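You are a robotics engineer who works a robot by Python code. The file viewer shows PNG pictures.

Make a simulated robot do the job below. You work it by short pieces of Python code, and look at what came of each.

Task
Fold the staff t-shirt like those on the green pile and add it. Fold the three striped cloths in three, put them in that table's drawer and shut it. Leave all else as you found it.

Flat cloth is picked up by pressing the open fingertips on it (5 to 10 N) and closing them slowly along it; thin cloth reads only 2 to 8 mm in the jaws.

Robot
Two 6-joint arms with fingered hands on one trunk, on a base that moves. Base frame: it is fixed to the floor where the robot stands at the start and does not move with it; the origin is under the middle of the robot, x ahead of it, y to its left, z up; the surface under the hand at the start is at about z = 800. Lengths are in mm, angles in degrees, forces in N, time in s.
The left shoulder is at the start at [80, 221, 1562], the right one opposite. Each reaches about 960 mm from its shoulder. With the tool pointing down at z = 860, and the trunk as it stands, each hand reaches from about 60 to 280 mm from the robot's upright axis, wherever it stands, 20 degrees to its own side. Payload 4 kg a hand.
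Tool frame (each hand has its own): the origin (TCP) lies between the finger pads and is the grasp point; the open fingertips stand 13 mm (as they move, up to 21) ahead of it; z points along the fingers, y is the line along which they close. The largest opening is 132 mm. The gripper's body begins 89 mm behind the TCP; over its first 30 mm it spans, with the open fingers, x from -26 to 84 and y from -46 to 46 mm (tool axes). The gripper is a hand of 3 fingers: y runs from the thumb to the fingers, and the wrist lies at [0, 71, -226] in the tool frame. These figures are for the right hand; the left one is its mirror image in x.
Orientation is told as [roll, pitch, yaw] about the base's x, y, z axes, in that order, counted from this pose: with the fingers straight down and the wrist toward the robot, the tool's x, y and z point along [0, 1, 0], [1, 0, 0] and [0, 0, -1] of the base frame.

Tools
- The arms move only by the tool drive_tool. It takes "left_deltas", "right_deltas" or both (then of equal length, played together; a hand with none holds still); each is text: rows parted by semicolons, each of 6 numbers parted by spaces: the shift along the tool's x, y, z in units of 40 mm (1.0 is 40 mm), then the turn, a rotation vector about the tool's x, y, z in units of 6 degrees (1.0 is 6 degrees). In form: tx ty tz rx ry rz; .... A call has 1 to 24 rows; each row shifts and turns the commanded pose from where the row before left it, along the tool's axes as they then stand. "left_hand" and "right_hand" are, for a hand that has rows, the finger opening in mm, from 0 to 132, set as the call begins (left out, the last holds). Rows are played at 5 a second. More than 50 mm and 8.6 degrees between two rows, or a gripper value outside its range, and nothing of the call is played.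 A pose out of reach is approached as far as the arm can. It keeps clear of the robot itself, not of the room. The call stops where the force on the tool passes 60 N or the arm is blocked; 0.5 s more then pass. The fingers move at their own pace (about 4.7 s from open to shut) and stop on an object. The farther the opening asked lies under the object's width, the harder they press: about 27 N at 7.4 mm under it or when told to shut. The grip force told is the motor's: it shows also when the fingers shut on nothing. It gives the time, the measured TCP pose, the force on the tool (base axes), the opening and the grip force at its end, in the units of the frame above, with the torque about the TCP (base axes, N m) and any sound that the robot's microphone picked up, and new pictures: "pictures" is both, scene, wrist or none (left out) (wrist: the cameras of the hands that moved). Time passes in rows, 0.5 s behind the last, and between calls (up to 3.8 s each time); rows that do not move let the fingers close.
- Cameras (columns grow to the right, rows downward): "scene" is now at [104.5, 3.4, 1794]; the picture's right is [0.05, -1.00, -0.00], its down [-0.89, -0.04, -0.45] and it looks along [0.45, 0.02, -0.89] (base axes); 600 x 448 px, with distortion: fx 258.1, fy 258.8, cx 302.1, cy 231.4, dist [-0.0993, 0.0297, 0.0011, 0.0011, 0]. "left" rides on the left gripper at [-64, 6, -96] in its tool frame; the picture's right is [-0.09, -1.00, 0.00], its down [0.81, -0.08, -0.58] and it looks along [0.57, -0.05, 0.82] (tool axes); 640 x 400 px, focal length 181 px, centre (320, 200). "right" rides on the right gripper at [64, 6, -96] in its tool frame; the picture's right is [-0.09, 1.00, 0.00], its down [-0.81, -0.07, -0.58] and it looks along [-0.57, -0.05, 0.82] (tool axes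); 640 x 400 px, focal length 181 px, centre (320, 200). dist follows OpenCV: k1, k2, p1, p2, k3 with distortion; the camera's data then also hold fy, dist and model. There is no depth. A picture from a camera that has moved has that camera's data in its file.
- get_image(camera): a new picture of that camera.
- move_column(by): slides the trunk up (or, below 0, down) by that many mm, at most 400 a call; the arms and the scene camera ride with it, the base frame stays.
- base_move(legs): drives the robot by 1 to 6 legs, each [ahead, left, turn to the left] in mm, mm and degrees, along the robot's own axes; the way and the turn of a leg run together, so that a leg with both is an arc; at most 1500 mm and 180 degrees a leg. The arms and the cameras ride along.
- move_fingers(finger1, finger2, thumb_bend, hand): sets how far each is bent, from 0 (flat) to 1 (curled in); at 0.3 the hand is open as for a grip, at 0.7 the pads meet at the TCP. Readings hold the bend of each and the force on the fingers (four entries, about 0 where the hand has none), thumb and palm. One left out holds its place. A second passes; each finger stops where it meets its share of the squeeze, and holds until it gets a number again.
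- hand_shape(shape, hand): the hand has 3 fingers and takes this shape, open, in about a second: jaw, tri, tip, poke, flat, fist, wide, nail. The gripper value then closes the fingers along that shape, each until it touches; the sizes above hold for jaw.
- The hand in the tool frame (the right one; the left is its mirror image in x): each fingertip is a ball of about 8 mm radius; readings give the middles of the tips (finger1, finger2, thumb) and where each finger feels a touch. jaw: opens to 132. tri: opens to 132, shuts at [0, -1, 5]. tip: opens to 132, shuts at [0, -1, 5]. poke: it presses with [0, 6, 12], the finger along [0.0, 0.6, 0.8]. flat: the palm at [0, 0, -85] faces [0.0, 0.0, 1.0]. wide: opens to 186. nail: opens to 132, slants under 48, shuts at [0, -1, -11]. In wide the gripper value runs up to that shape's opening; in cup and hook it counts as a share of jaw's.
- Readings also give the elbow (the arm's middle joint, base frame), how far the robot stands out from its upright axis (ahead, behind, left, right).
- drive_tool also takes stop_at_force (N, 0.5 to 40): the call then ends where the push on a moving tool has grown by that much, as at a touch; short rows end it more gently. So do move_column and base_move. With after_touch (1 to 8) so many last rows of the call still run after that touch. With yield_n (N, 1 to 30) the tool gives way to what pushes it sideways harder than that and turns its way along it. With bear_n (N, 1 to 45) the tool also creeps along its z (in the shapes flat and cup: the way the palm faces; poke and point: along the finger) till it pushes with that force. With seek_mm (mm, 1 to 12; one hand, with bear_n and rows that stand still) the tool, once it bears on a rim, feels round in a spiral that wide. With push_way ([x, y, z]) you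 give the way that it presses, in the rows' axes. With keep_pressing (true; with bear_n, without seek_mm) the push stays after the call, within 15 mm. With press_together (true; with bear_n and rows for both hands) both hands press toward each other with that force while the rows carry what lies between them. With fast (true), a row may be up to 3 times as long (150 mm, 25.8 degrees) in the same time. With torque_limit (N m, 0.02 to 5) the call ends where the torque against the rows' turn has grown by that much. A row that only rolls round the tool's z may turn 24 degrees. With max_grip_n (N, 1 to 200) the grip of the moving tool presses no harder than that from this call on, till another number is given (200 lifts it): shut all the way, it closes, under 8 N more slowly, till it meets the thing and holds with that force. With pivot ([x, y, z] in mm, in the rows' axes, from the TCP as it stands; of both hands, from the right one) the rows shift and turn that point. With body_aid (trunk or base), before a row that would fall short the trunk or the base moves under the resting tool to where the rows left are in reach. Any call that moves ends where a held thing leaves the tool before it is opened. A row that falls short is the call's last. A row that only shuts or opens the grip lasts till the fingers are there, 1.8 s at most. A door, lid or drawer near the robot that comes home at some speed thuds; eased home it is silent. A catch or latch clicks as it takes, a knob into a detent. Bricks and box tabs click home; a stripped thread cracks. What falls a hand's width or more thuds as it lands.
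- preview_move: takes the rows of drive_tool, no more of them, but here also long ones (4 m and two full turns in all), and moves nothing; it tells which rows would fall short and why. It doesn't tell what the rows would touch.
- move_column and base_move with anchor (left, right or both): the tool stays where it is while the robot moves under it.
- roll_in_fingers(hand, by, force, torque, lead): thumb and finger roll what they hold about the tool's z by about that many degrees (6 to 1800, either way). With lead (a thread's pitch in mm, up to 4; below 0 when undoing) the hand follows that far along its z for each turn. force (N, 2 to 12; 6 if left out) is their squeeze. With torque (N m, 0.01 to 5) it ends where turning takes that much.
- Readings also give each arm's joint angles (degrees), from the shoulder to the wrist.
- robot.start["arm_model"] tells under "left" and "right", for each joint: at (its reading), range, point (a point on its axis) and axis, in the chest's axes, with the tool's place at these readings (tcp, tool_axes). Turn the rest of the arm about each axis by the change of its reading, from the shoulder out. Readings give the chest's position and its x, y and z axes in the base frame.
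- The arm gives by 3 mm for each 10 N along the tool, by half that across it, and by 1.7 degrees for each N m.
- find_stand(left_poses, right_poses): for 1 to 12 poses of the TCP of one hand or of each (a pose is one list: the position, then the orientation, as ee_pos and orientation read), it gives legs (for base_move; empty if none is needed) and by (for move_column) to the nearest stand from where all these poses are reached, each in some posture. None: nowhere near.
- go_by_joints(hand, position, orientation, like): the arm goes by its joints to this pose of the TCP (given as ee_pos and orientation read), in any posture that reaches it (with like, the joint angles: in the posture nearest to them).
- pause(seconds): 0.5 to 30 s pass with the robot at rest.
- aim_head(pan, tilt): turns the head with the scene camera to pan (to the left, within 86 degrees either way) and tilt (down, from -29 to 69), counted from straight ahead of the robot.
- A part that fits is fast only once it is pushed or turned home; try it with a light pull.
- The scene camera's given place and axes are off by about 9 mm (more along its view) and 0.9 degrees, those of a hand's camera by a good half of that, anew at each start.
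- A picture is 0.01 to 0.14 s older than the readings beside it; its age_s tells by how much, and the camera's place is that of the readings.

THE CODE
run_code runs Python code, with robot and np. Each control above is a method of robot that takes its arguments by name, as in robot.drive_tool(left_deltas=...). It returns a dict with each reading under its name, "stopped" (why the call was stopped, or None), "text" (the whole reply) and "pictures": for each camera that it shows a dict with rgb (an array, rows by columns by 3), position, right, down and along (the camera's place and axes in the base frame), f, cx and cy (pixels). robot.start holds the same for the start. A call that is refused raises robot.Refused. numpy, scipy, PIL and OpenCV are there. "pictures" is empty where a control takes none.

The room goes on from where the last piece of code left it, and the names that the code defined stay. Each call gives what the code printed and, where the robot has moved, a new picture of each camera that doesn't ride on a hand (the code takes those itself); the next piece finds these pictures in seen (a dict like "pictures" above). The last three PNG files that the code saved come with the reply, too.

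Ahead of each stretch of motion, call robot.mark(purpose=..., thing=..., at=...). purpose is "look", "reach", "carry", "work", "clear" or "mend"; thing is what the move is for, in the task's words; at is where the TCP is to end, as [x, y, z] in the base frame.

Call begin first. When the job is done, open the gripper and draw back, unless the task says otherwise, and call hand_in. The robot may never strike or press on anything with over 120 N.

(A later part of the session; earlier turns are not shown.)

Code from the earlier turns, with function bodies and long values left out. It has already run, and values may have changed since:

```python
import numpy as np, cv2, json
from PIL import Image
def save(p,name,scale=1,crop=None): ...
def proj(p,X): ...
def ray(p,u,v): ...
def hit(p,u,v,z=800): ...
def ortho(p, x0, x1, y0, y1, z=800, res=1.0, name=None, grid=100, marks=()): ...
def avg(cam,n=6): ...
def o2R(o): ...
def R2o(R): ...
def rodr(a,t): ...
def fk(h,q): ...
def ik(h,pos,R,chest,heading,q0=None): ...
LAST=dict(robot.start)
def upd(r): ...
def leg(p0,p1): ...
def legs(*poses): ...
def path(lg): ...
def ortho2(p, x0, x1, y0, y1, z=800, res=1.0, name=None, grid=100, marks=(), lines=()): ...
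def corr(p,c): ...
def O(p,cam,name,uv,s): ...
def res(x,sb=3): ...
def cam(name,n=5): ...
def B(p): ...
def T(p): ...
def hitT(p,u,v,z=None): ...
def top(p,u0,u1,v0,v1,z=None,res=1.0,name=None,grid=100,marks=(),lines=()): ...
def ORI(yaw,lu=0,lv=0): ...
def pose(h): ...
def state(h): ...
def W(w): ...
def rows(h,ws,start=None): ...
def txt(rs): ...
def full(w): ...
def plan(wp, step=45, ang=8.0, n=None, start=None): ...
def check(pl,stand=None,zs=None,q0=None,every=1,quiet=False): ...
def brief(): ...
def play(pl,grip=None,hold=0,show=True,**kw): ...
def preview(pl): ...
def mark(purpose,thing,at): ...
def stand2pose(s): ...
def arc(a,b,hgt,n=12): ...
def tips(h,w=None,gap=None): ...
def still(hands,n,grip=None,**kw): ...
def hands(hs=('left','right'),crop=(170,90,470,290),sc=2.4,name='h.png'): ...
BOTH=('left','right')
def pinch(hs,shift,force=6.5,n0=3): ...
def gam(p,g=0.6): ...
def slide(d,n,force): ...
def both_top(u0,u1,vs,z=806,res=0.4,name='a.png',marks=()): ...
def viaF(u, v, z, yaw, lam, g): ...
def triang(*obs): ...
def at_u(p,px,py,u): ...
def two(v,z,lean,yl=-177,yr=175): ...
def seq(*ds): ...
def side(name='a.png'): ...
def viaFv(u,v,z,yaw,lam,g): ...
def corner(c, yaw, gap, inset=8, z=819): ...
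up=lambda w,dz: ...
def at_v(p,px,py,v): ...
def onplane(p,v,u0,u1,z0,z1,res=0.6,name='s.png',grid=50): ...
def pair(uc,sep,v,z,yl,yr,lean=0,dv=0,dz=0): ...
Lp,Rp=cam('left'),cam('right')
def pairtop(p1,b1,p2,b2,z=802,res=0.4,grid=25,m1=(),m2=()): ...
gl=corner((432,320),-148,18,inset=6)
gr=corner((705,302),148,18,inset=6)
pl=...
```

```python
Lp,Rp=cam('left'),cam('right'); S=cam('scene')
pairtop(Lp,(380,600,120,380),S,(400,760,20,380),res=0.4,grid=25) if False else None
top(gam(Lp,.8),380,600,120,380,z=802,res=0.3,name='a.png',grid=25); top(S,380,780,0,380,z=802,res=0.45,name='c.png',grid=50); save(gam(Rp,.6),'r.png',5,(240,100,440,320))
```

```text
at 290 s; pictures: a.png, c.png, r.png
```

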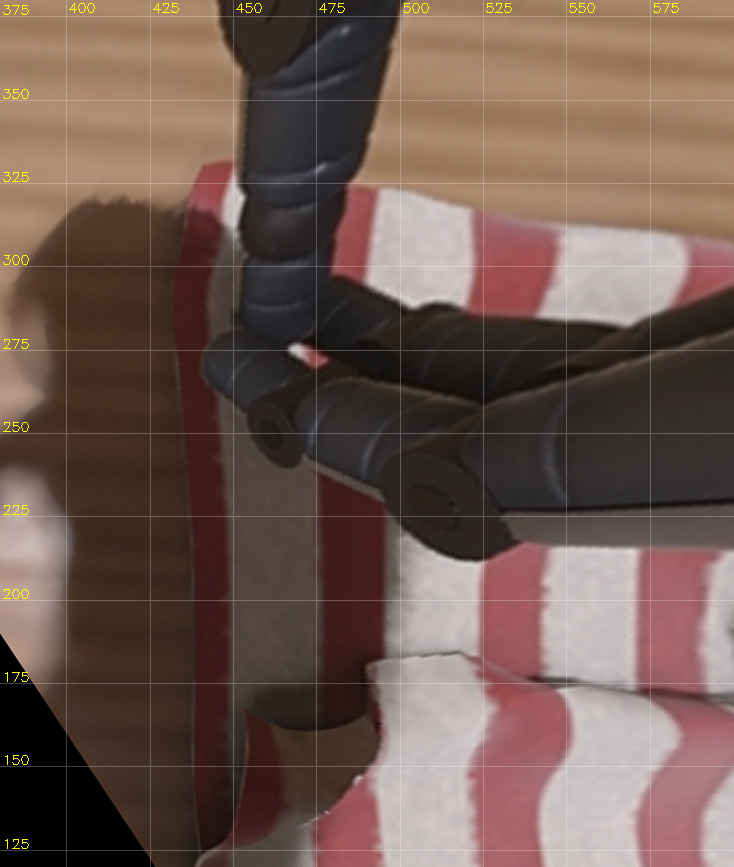

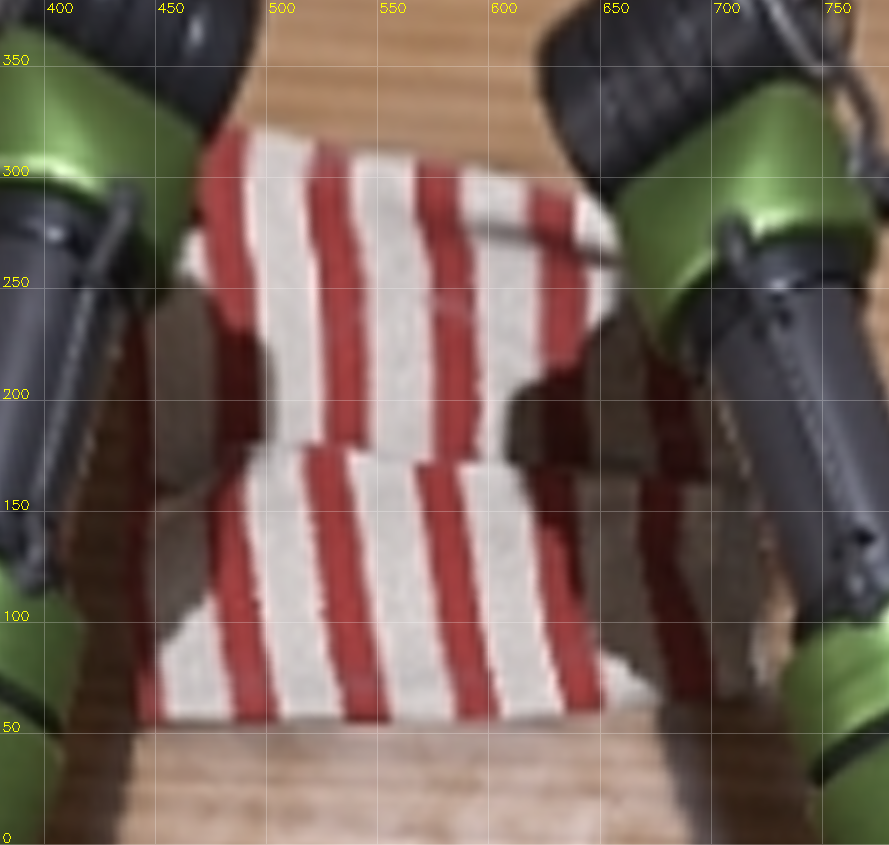

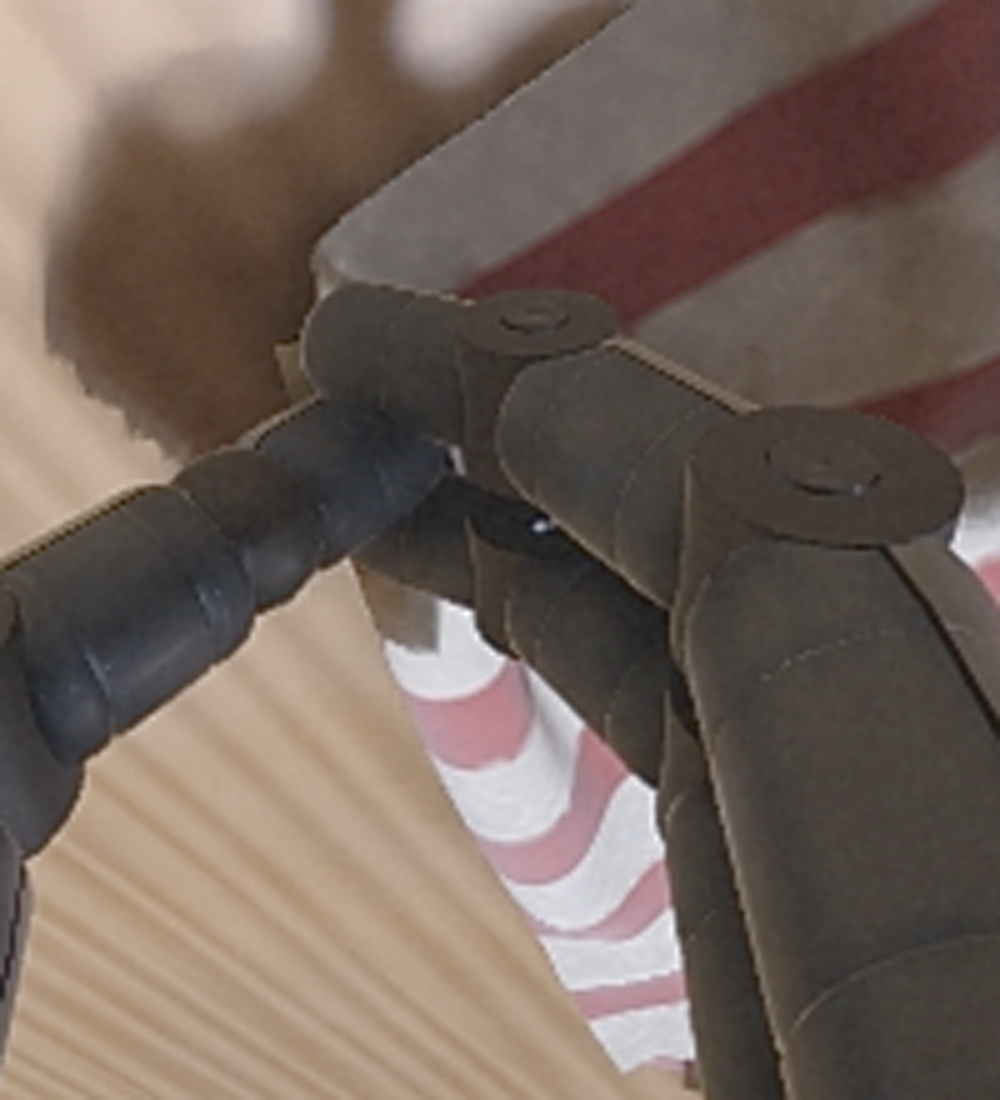

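```python
gl=corner((440,328),-150,26,inset=8)
mark('mend','red striped cloth, left corner',gl)
play(plan({'left':[up(gl,14),gl]},step=7),grip={'left':26},show=False)
pinch(['left'],{'left':5},force=7,n0=4)
a=state('left')
mark('work','red striped cloth, second fold',[695,95,826])
play(plan({'left':[a+[0,-24,26,-2,0,-2]]},step=20))
hands(crop=(120,60,520,340),sc=2);
```

```text
stopped: None ["left joints allow a turn about the tool's z of: [30.0, -50.0]"]
stopped: None ['left_mean force: [-0.51, -1.12, 5.31]', 'right_mean force: [0.47, 0.14, -0.2]']
None
l [ 457.7  298.9  814.8 -150.5   -0.2   -0.2] F [0.8, -0.9, 8.3] gap 0.0 grip 27.2 q [ -14.   25.    0.   53.  -34.  -51. -121.]
r [691.9 254.9 838.2 151.9   0.1  -1.9] F [-0.1, 0.2, -0.1] gap 0.0 grip 26.8 q [ -18.   15.    0.   71.  -34.  -59. -122.]
base [ 589. -349.] 0.2 chest z 1476.0 t 295.6
[[-11.7, 2.5, 4.8], [12.0, -0.6, 5.4], [0.1, -3.1, 3.1]]
stopped: None ["left joints allow a turn about the tool's z of: [30.0, -100.0]"]
l [ 457.   273.   837.3 -152.3   -0.1   -2. ] F [-0.7, -0.1, 0.0] gap 0.0 grip 27.2 q [ -14.   17.    0.   68.  -32.  -56. -126.]
r [691.9 255.1 838.  151.9   0.1  -1.9] F [0.1, 0.4, 0.2] gap 0.0 grip 26.8 q [ -18.   15.    0.   71.  -34.  -59. -122.]
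base [ 589. -349.] 0.2 chest z 1476.0 t 296.6
at 297 s; pictures: scene, h.png
```

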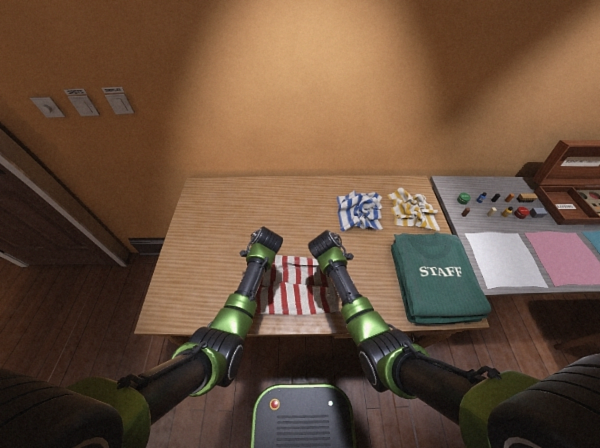

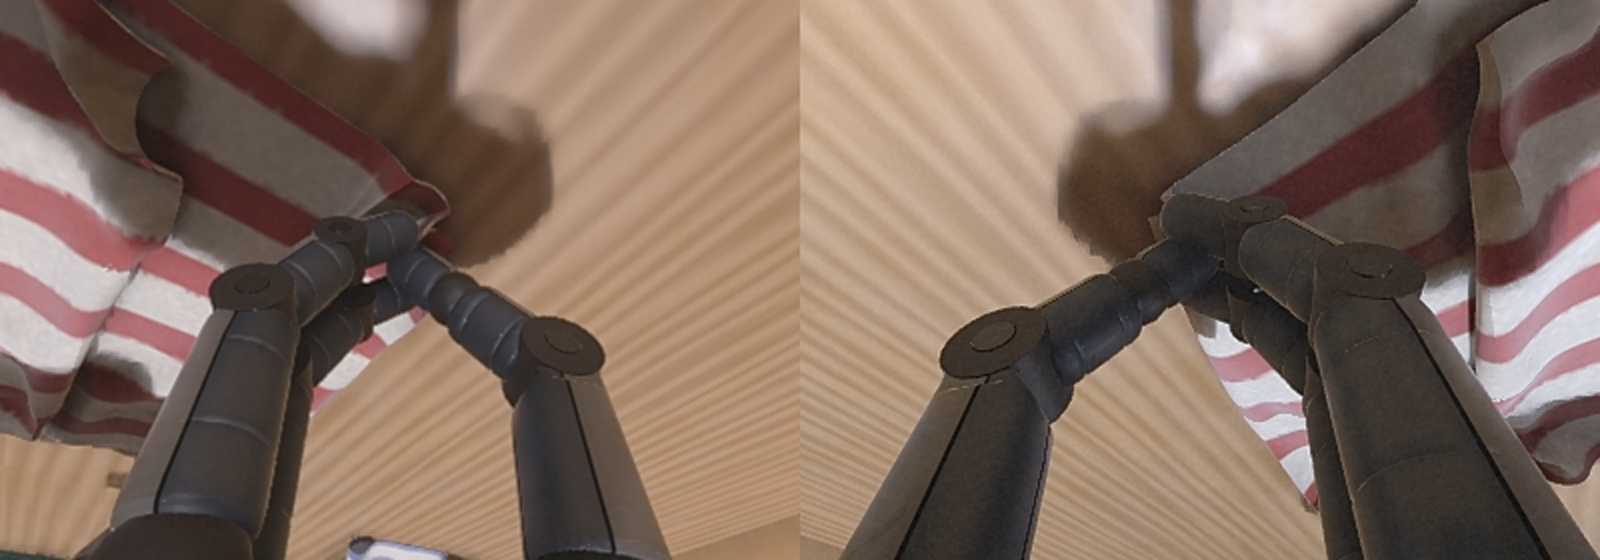

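```python
pl=plan({'left':[[459,228,885,-162,0,-7],[461,176,892,-174,0,-14],[464,106,829,-186,0,-25]],'right':[[694,216,880,162,0,-7],[697,168,886,174,0,-14],[700,104,829,186,0,-25]]},step=20,ang=6); check(pl,quiet=True)
play(pl)
Lp,Rp=hands(crop=(120,60,520,340),sc=2); S=cam('scene')
pairtop(Lp,(400,600,20,260),Rp,(560,760,20,260),z=806,res=0.35); top(S,380,780,0,300,z=806,res=0.45,name='c.png',grid=50);
```

```text
left worst 0.0 maxdq 10 elbow zmin 1100
right worst 0.0 maxdq 9 elbow zmin 1100
stopped: None ["left joints allow a turn about the tool's z of: [0.0, -330.0]", "right joints allow a turn about the tool's z of: [330.0, 0.0]"]
l [ 464.3  106.1  829.  -185.8    0.1  -25.1] F [0.6, 0.6, 0.3] gap 0.0 grip 27.1 q [ -23.  -20.    0.   98.  -51.  -22. -126.]
r [700.9 103.9 830.  186.   -0.  -25. ] F [1.1, 0.4, 1.0] gap 0.0 grip 27.2 q [ -26.  -20.    0.   98.  -54.  -24. -122.]
base [ 589. -349.] 0.2 chest z 1476.0 t 299.9
at 300 s; pictures: scene, h.png, a.png, c.png
```

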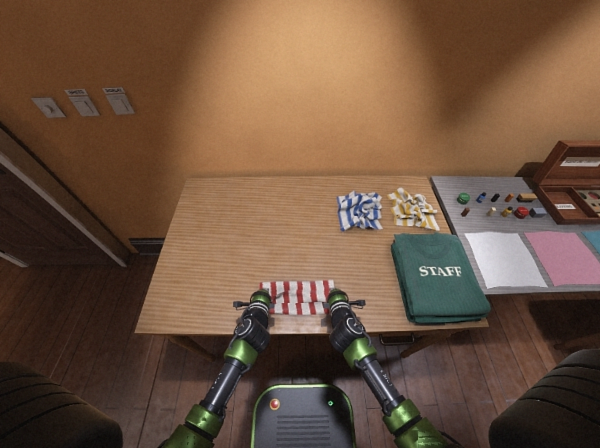

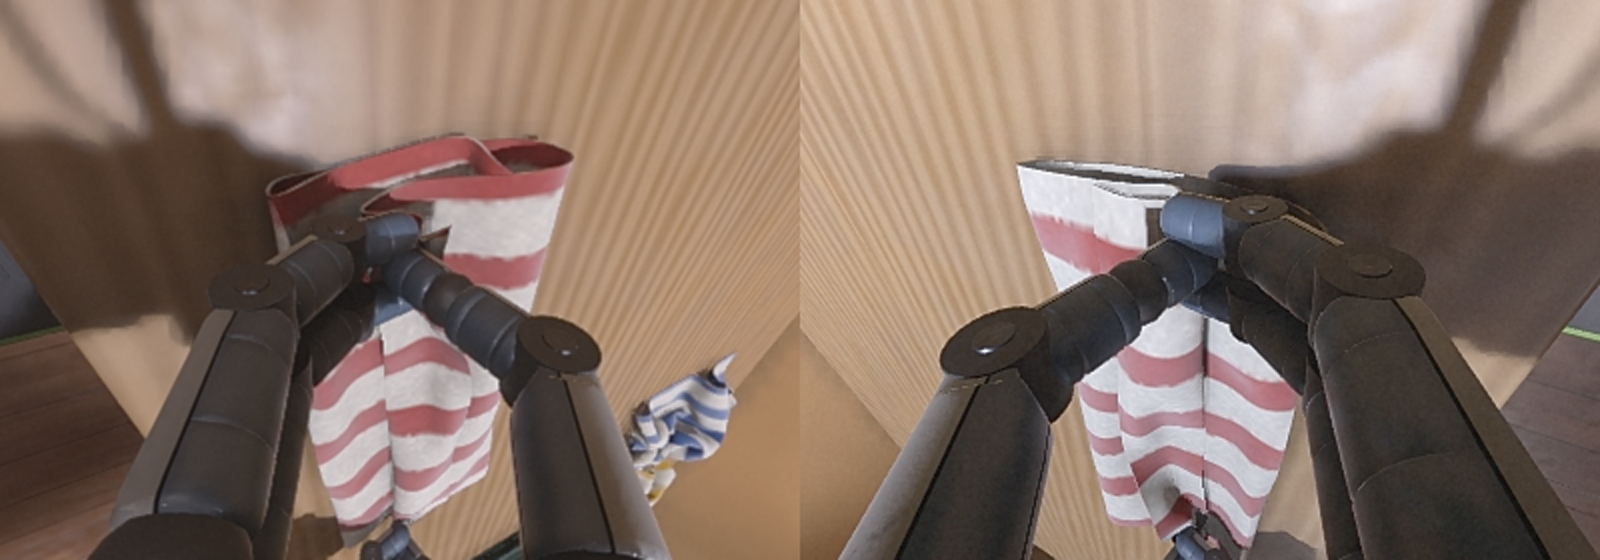

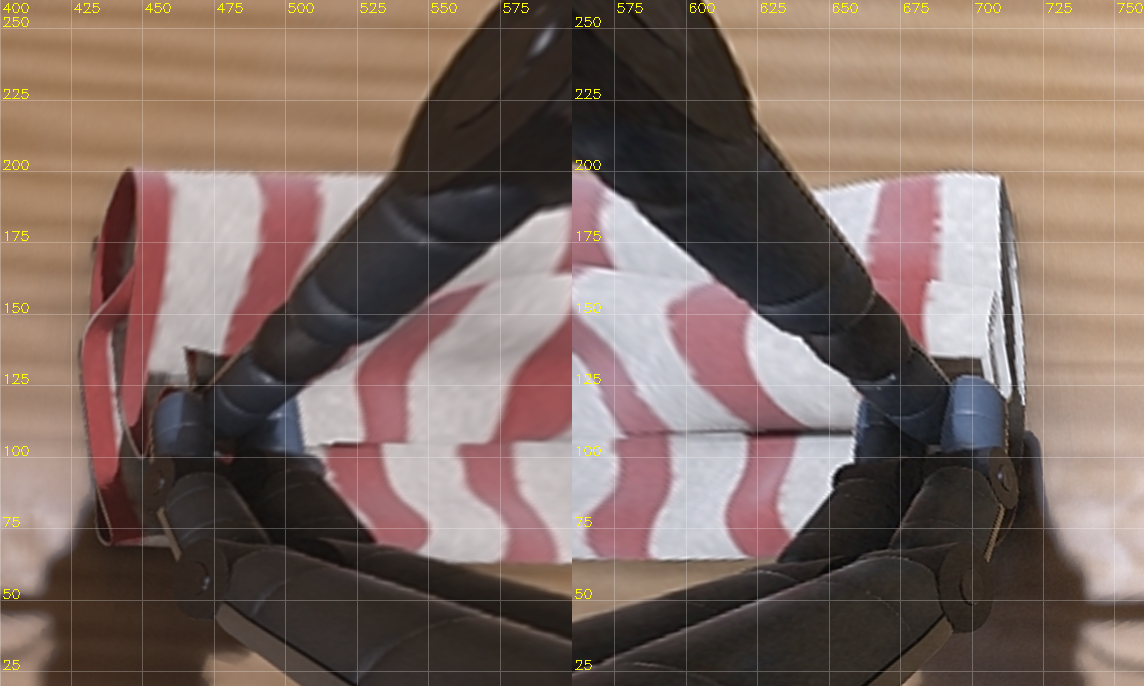

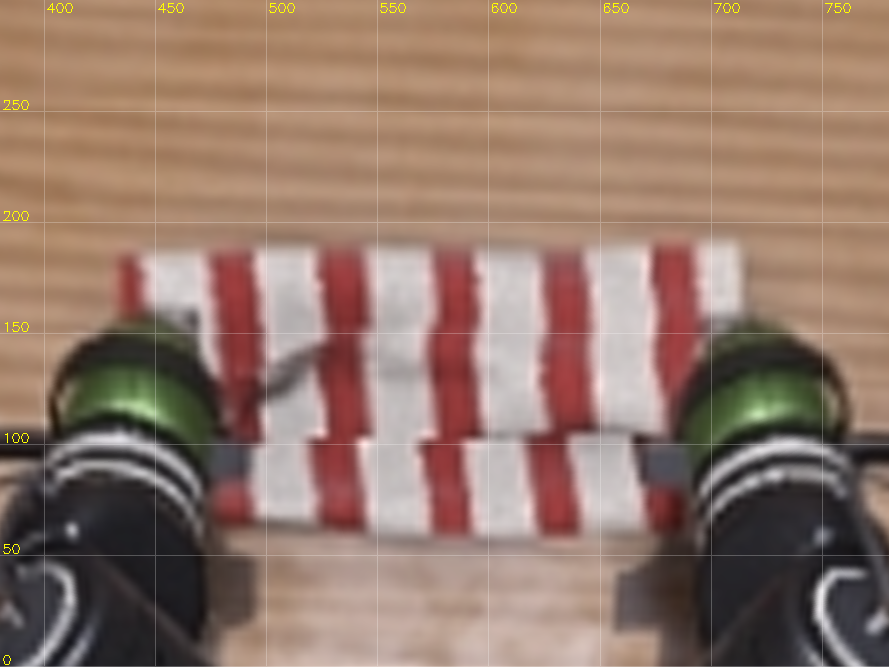

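```python
mark('clear','red striped cloth',[665,150,865])
still(BOTH,4,grip=30)
pl=plan({'left':[[464,100,855,-185,0,-20],[495,150,872,-180,0,0]],'right':[[700,98,855,185,0,-20],[660,150,872,180,0,0]]},step=25,ang=6); check(pl,quiet=True)
play(pl,grip={'left':30,'right':30})
Lp,Rp=hands(crop=(120,60,520,340),sc=2); S=cam('scene')
pairtop(Lp,(400,600,20,260),Rp,(560,760,20,260),z=808,res=0.35); top(S,380,780,0,300,z=806,res=0.45,name='c.png',grid=50);
```

```text
stopped: None ['left_mean force: [0.68, 0.57, 0.61]', 'right_mean force: [1.12, 0.51, 0.93]']
left worst 0.0 maxdq 17 elbow zmin 1100
right worst 0.0 maxdq 15 elbow zmin 1100
stopped: None ["left joints allow a turn about the tool's z of: [10.0, -100.0]", "right joints allow a turn about the tool's z of: [100.0, -10.0]"]
l [ 495.9  150.4  871.7 -180.     0.1    0.3] F [-0.7, -0.5, -0.1] gap 30.0 grip 0.0 q [ -20.   -2.    0.   98.  -15.  -59. -156.]
r [659.6 149.5 871.1 179.9  -0.2   0.3] F [0.6, 0.0, -0.7] gap 29.5 grip 0.1 q [ -24.   -1.    0.   97.  -18.  -60. -152.]
base [ 589. -349.] 0.2 chest z 1476.0 t 303.1
at 303 s; pictures: scene, h.png, a.png, c.png
```

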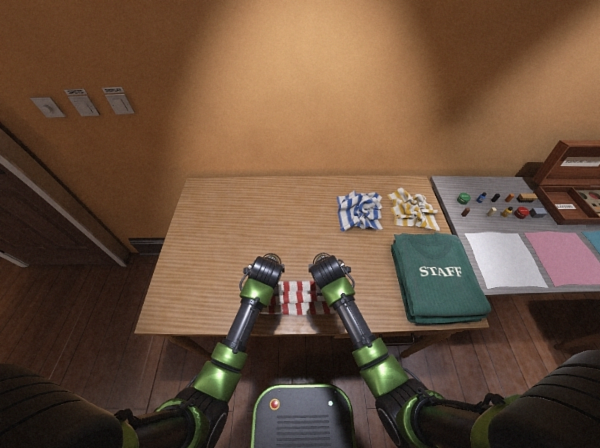

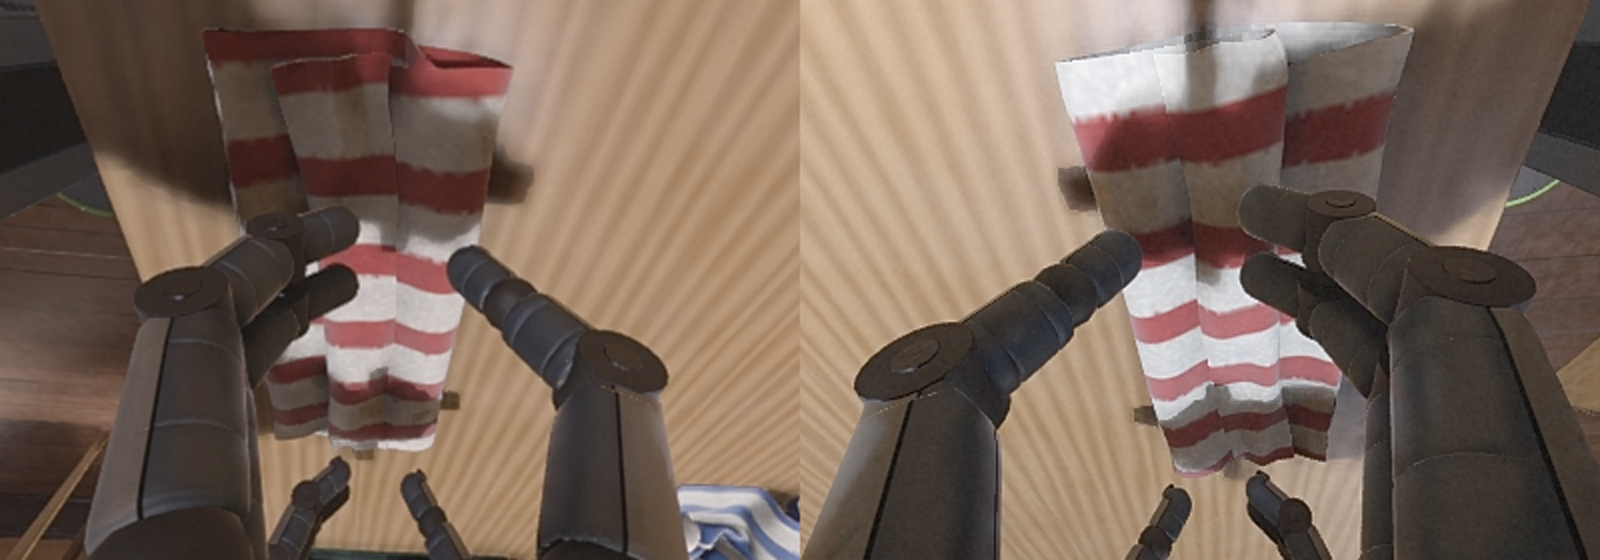

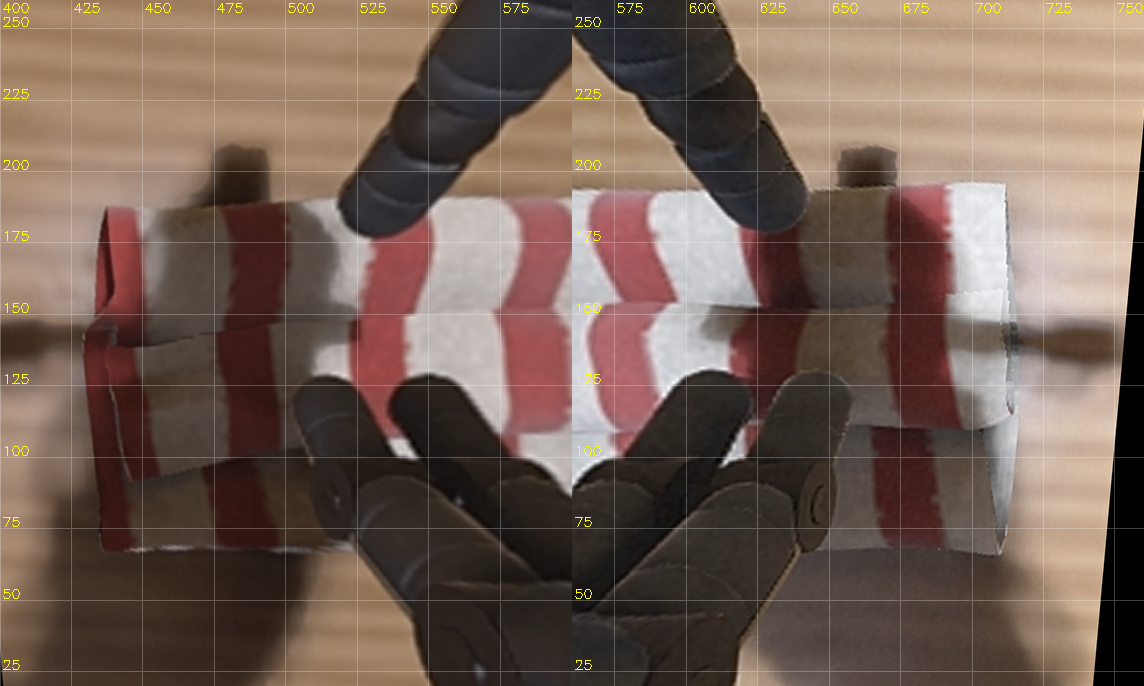

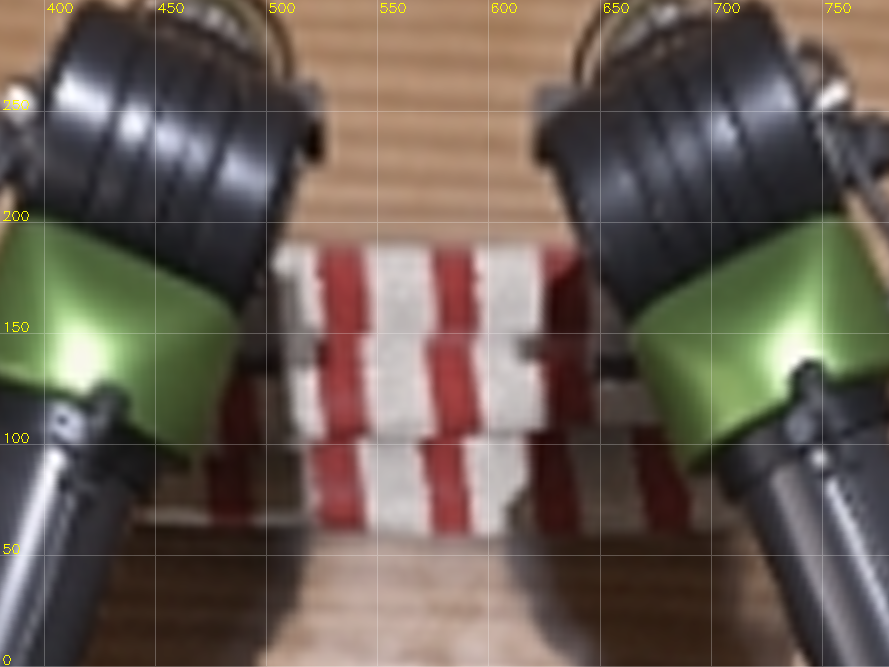

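```python
mark('work','red striped cloth, smooth the top flap',[660,118,820])
play(plan({'left':[[490,152,824,-180]],'right':[[660,160,824,180]]},step=16),grip={'left':18,'right':18},show=False)
still(BOTH,5,bear_n=4); brief()
def spread(hs,g1,force=4,fixed='thumb'):
    args={}
    g0=max(LAST[h+'_finger_gap'] for h in hs); N=int(np.ceil((g1-g0)/5.6))
    for h in hs:
        rs=np.zeros((N+1,6)); rs[:N,1]=(1 if fixed=='thumb' else -1)*(g1-LAST[h+'_finger_gap'])/2/40/N; args[h+'_deltas']=txt(rs); args[h+'_hand']=g1
    r=upd(robot.drive_tool(**args,bear_n=force)); print(r['stopped']); brief()
spread(BOTH,104)
Lp,Rp=hands(crop=(120,60,520,340),sc=2)
pairtop(Lp,(400,600,20,260),Rp,(560,760,20,260),z=806,res=0.35);
```

```text
stopped: None ["left joints allow a turn about the tool's z of: [10.0, -120.0]", "right joints allow a turn about the tool's z of: [130.0, -10.0]"]
stopped: None ['left_mean force: [0.09, 0.2, 0.68]', 'right_mean force: [0.32, 0.07, 0.96]']
l [ 489.3  152.1  817.3 -180.     0.1   -0.2] F [0.2, 0.2, 2.0] gap 18.0 grip 0.1 q [ -19.   -2.    0.   88.  -16.  -49. -154.]
r [659.9 160.4 818.5 179.9   0.3  -0.1] F [-0.1, 0.0, 2.6] gap 16.6 grip 0.2 q [ -23.    1.    0.   86.  -19.  -50. -150.]
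base [ 589. -349.] 0.2 chest z 1476.0 t 306.2
None
l [ 490.   109.7  813.8 -180.1    0.1   -0. ] F [0.5, 0.7, 3.5] gap 70.1 grip 0.9 q [ -22.   -7.    0.   94.  -18.  -50. -151.]
r [659.5 117.5 814.4 180.    0.3   0.1] F [0.3, 1.4, 3.6] gap 103.0 grip 0.1 q [ -26.   -5.    0.   91.  -20.  -51. -146.]
base [ 589. -349.] 0.2 chest z 1476.0 t 310.1
at 310 s; pictures: scene, h.png, a.png
```

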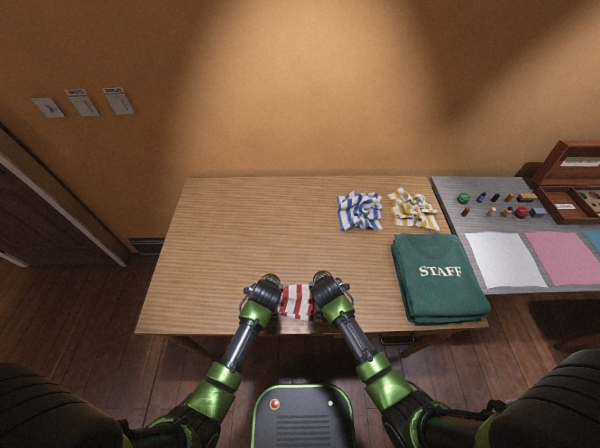

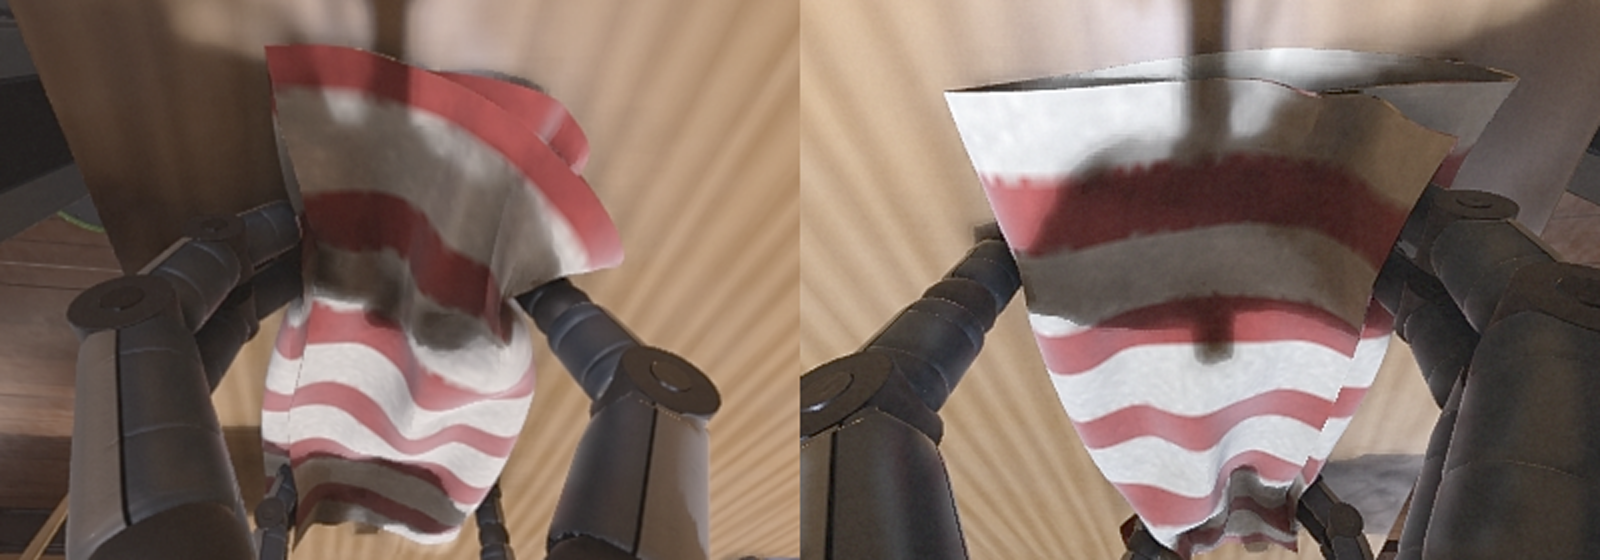

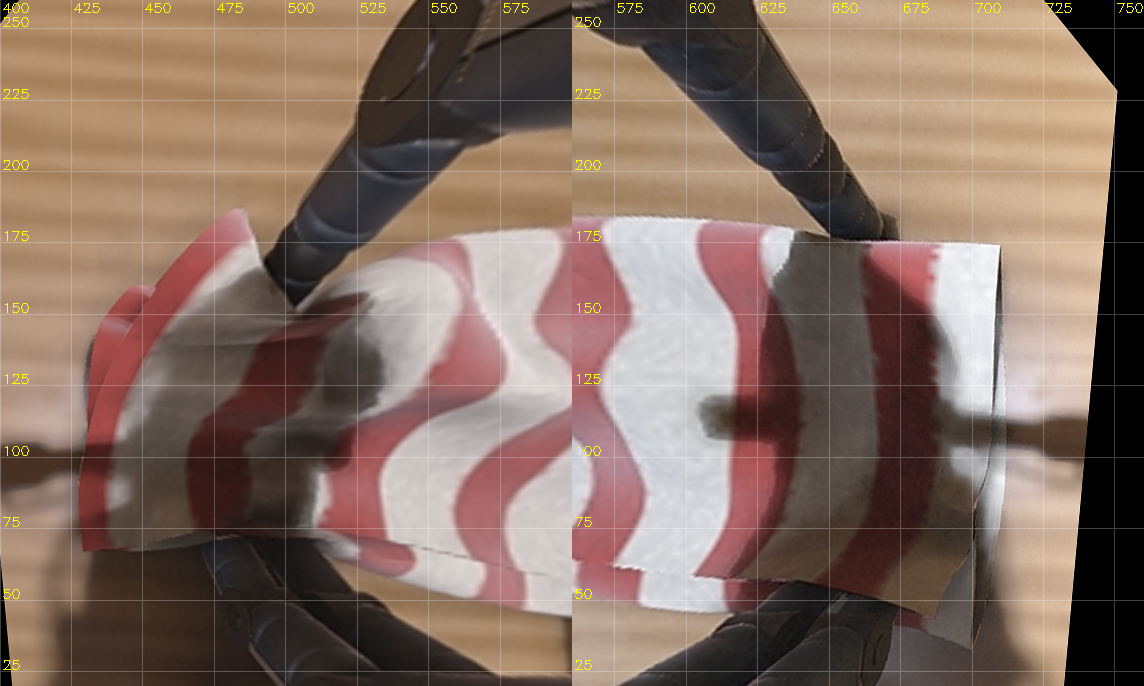

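```python
mark('clear','red striped cloth',[660,118,900])
a,b=state('left'),state('right')
play(plan({'left':[a+[0,0,6,0,0,0]],'right':[b+[0,0,6,0,0,0]]},step=1.5),grip={'left':118,'right':120},show=False)
play(plan({'left':[a+[0,0,30,0,0,0],[500,140,905,-178]],'right':[b+[0,0,30,0,0,0],[690,145,905,178]]},step=18))
Lp,Rp=hands(crop=(0,0,640,400),sc=1.3); S=cam('scene')
pairtop(Lp,(400,600,20,260),Rp,(560,760,20,260),z=808,res=0.35); top(S,380,780,0,300,z=806,res=0.45,name='c.png',grid=50);
```

```text
stopped: None ["left joints allow a turn about the tool's z of: [10.0, -110.0]", "right joints allow a turn about the tool's z of: [110.0, -10.0]"]
stopped: None ["left joints allow a turn about the tool's z of: [10.0, -90.0]", "right joints allow a turn about the tool's z of: [90.0, -10.0]"]
l [ 500.1  139.6  905.2 -178.2    0.    -0.1] F [-1.0, -0.1, -0.7] gap 117.1 grip 0.0 q [ -22.   -3.    0.  105.  -17.  -65. -154.]
r [690.1 144.9 905.2 178.5   0.1  -0.1] F [0.0, 0.2, -0.3] gap 118.6 grip 0.1 q [ -20.   -3.    0.  105.  -15.  -64. -157.]
base [ 589. -349.] 0.2 chest z 1476.0 t 313.4
at 313 s; pictures: scene, h.png, a.png, c.png
```

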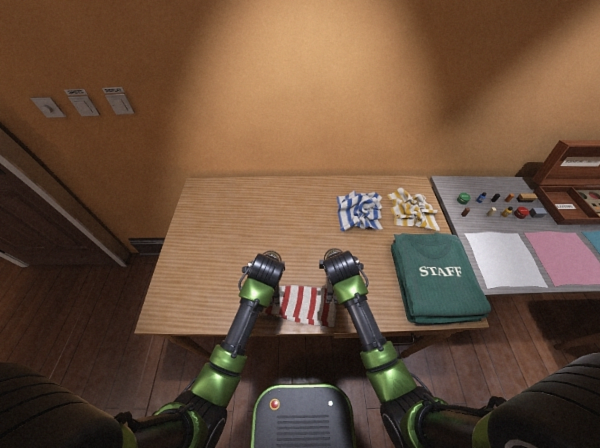

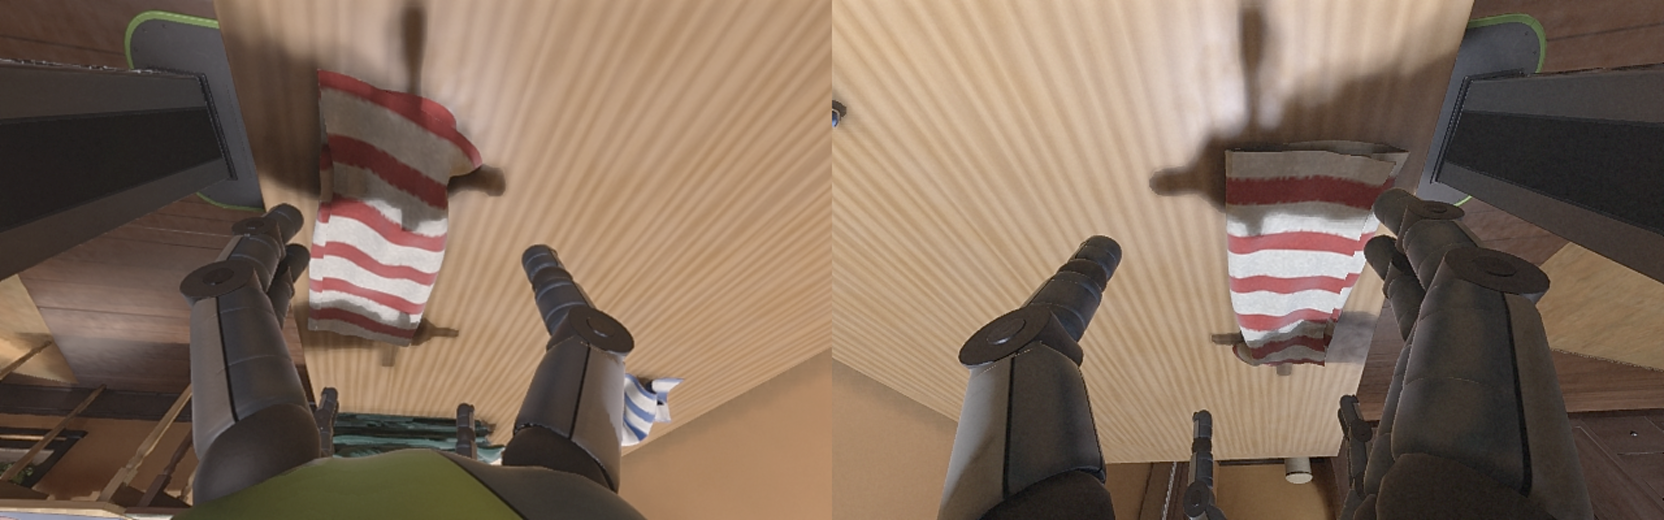

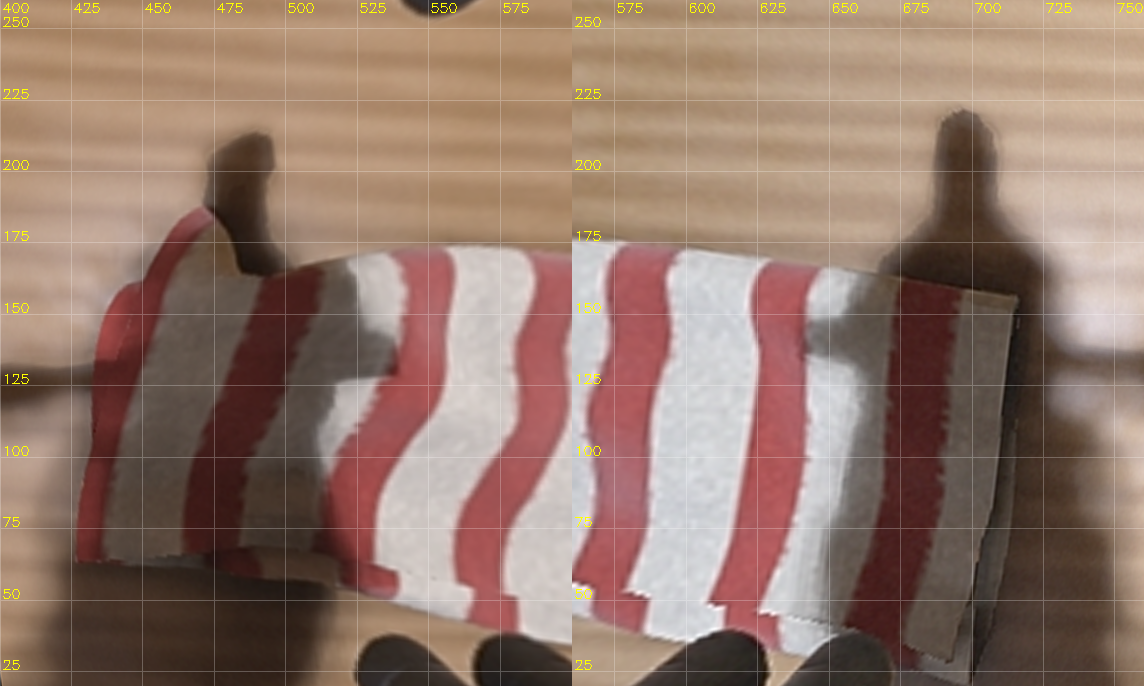

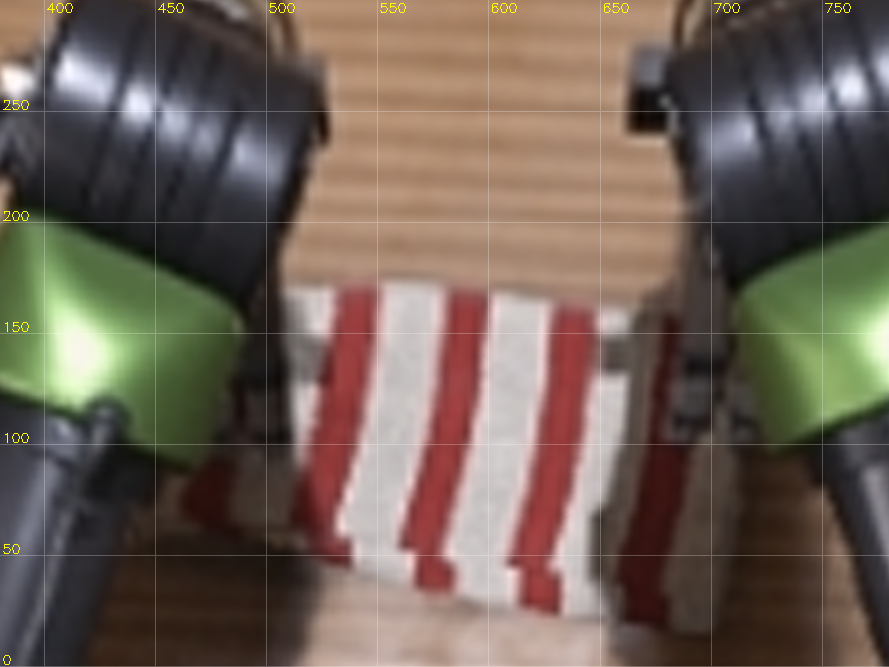

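```python
mark('reach','blue striped cloth, far corners',[965,600,890])
r=upd(robot.base_move(legs=legs(stand2pose((872,-25,0))))); brief()
pl=plan({'left':[[790,600,915,-150]],'right':[[955,600,915,155]]},step=35); check(pl,quiet=True); preview(pl)
play(pl,grip={'left':26,'right':26})
Lp,Rp=hands(crop=(0,0,640,400),sc=1.3); S=cam('scene')
pairtop(Lp,(720,880,520,700),Rp,(870,1030,520,700),z=802,res=0.22); top(S,700,1300,350,750,z=803,res=0.5,name='c.png',grid=50);
```

```text
l [ 777.8  459.8  904.7 -178.1    0.    -0.1] F [-0.6, -0.1, -0.5] gap 117.1 grip 0.0 q [ -22.   -3.    0.  105.  -17.  -65. -154.]
r [968.  464.8 904.8 178.5   0.1  -0. ] F [0.5, -0.1, 0.3] gap 118.6 grip 0.0 q [ -20.   -3.    0.  105.  -15.  -64. -157.]
base [865. -33.] 0.3 chest z 1476.0 t 316.5
left worst 0.0 maxdq 8 elbow zmin 1103
right worst 0.0 maxdq 7 elbow zmin 1103
every row is in reach
left fingertips at the last pose, as now bent (base frame): [[969.0, 127.0, 910.0], [991.0, 136.0, 910.0], [921.0, 253.0, 912.0]]
right fingertips at the last pose, as now bent (base frame): [[1092.0, 114.0, 910.0], [1072.0, 126.0, 910.0], [1149.0, 240.0, 911.0]]
stopped: None ["left joints allow a turn about the tool's z of: [30.0, -20.0]", "right joints allow a turn about the tool's z of: [10.0, -30.0]"]
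l [ 789.4  599.1  916.  -150.2   -0.2    0.1] F [-0.7, 0.0, -0.3] gap 32.9 grip 4.4 q [ -20.   21.    0.   76.  -31.  -71. -127.]
r [954.5 599.4 915.7 155.   -0.1  -0. ] F [0.1, -0.2, -0.7] gap 32.6 grip 11.1 q [ -19.   20.    0.   78.  -29.  -69. -132.]
base [865. -33.] 0.3 chest z 1476.0 t 318.1
at 318 s; pictures: scene, h.png, a.png, c.png
```

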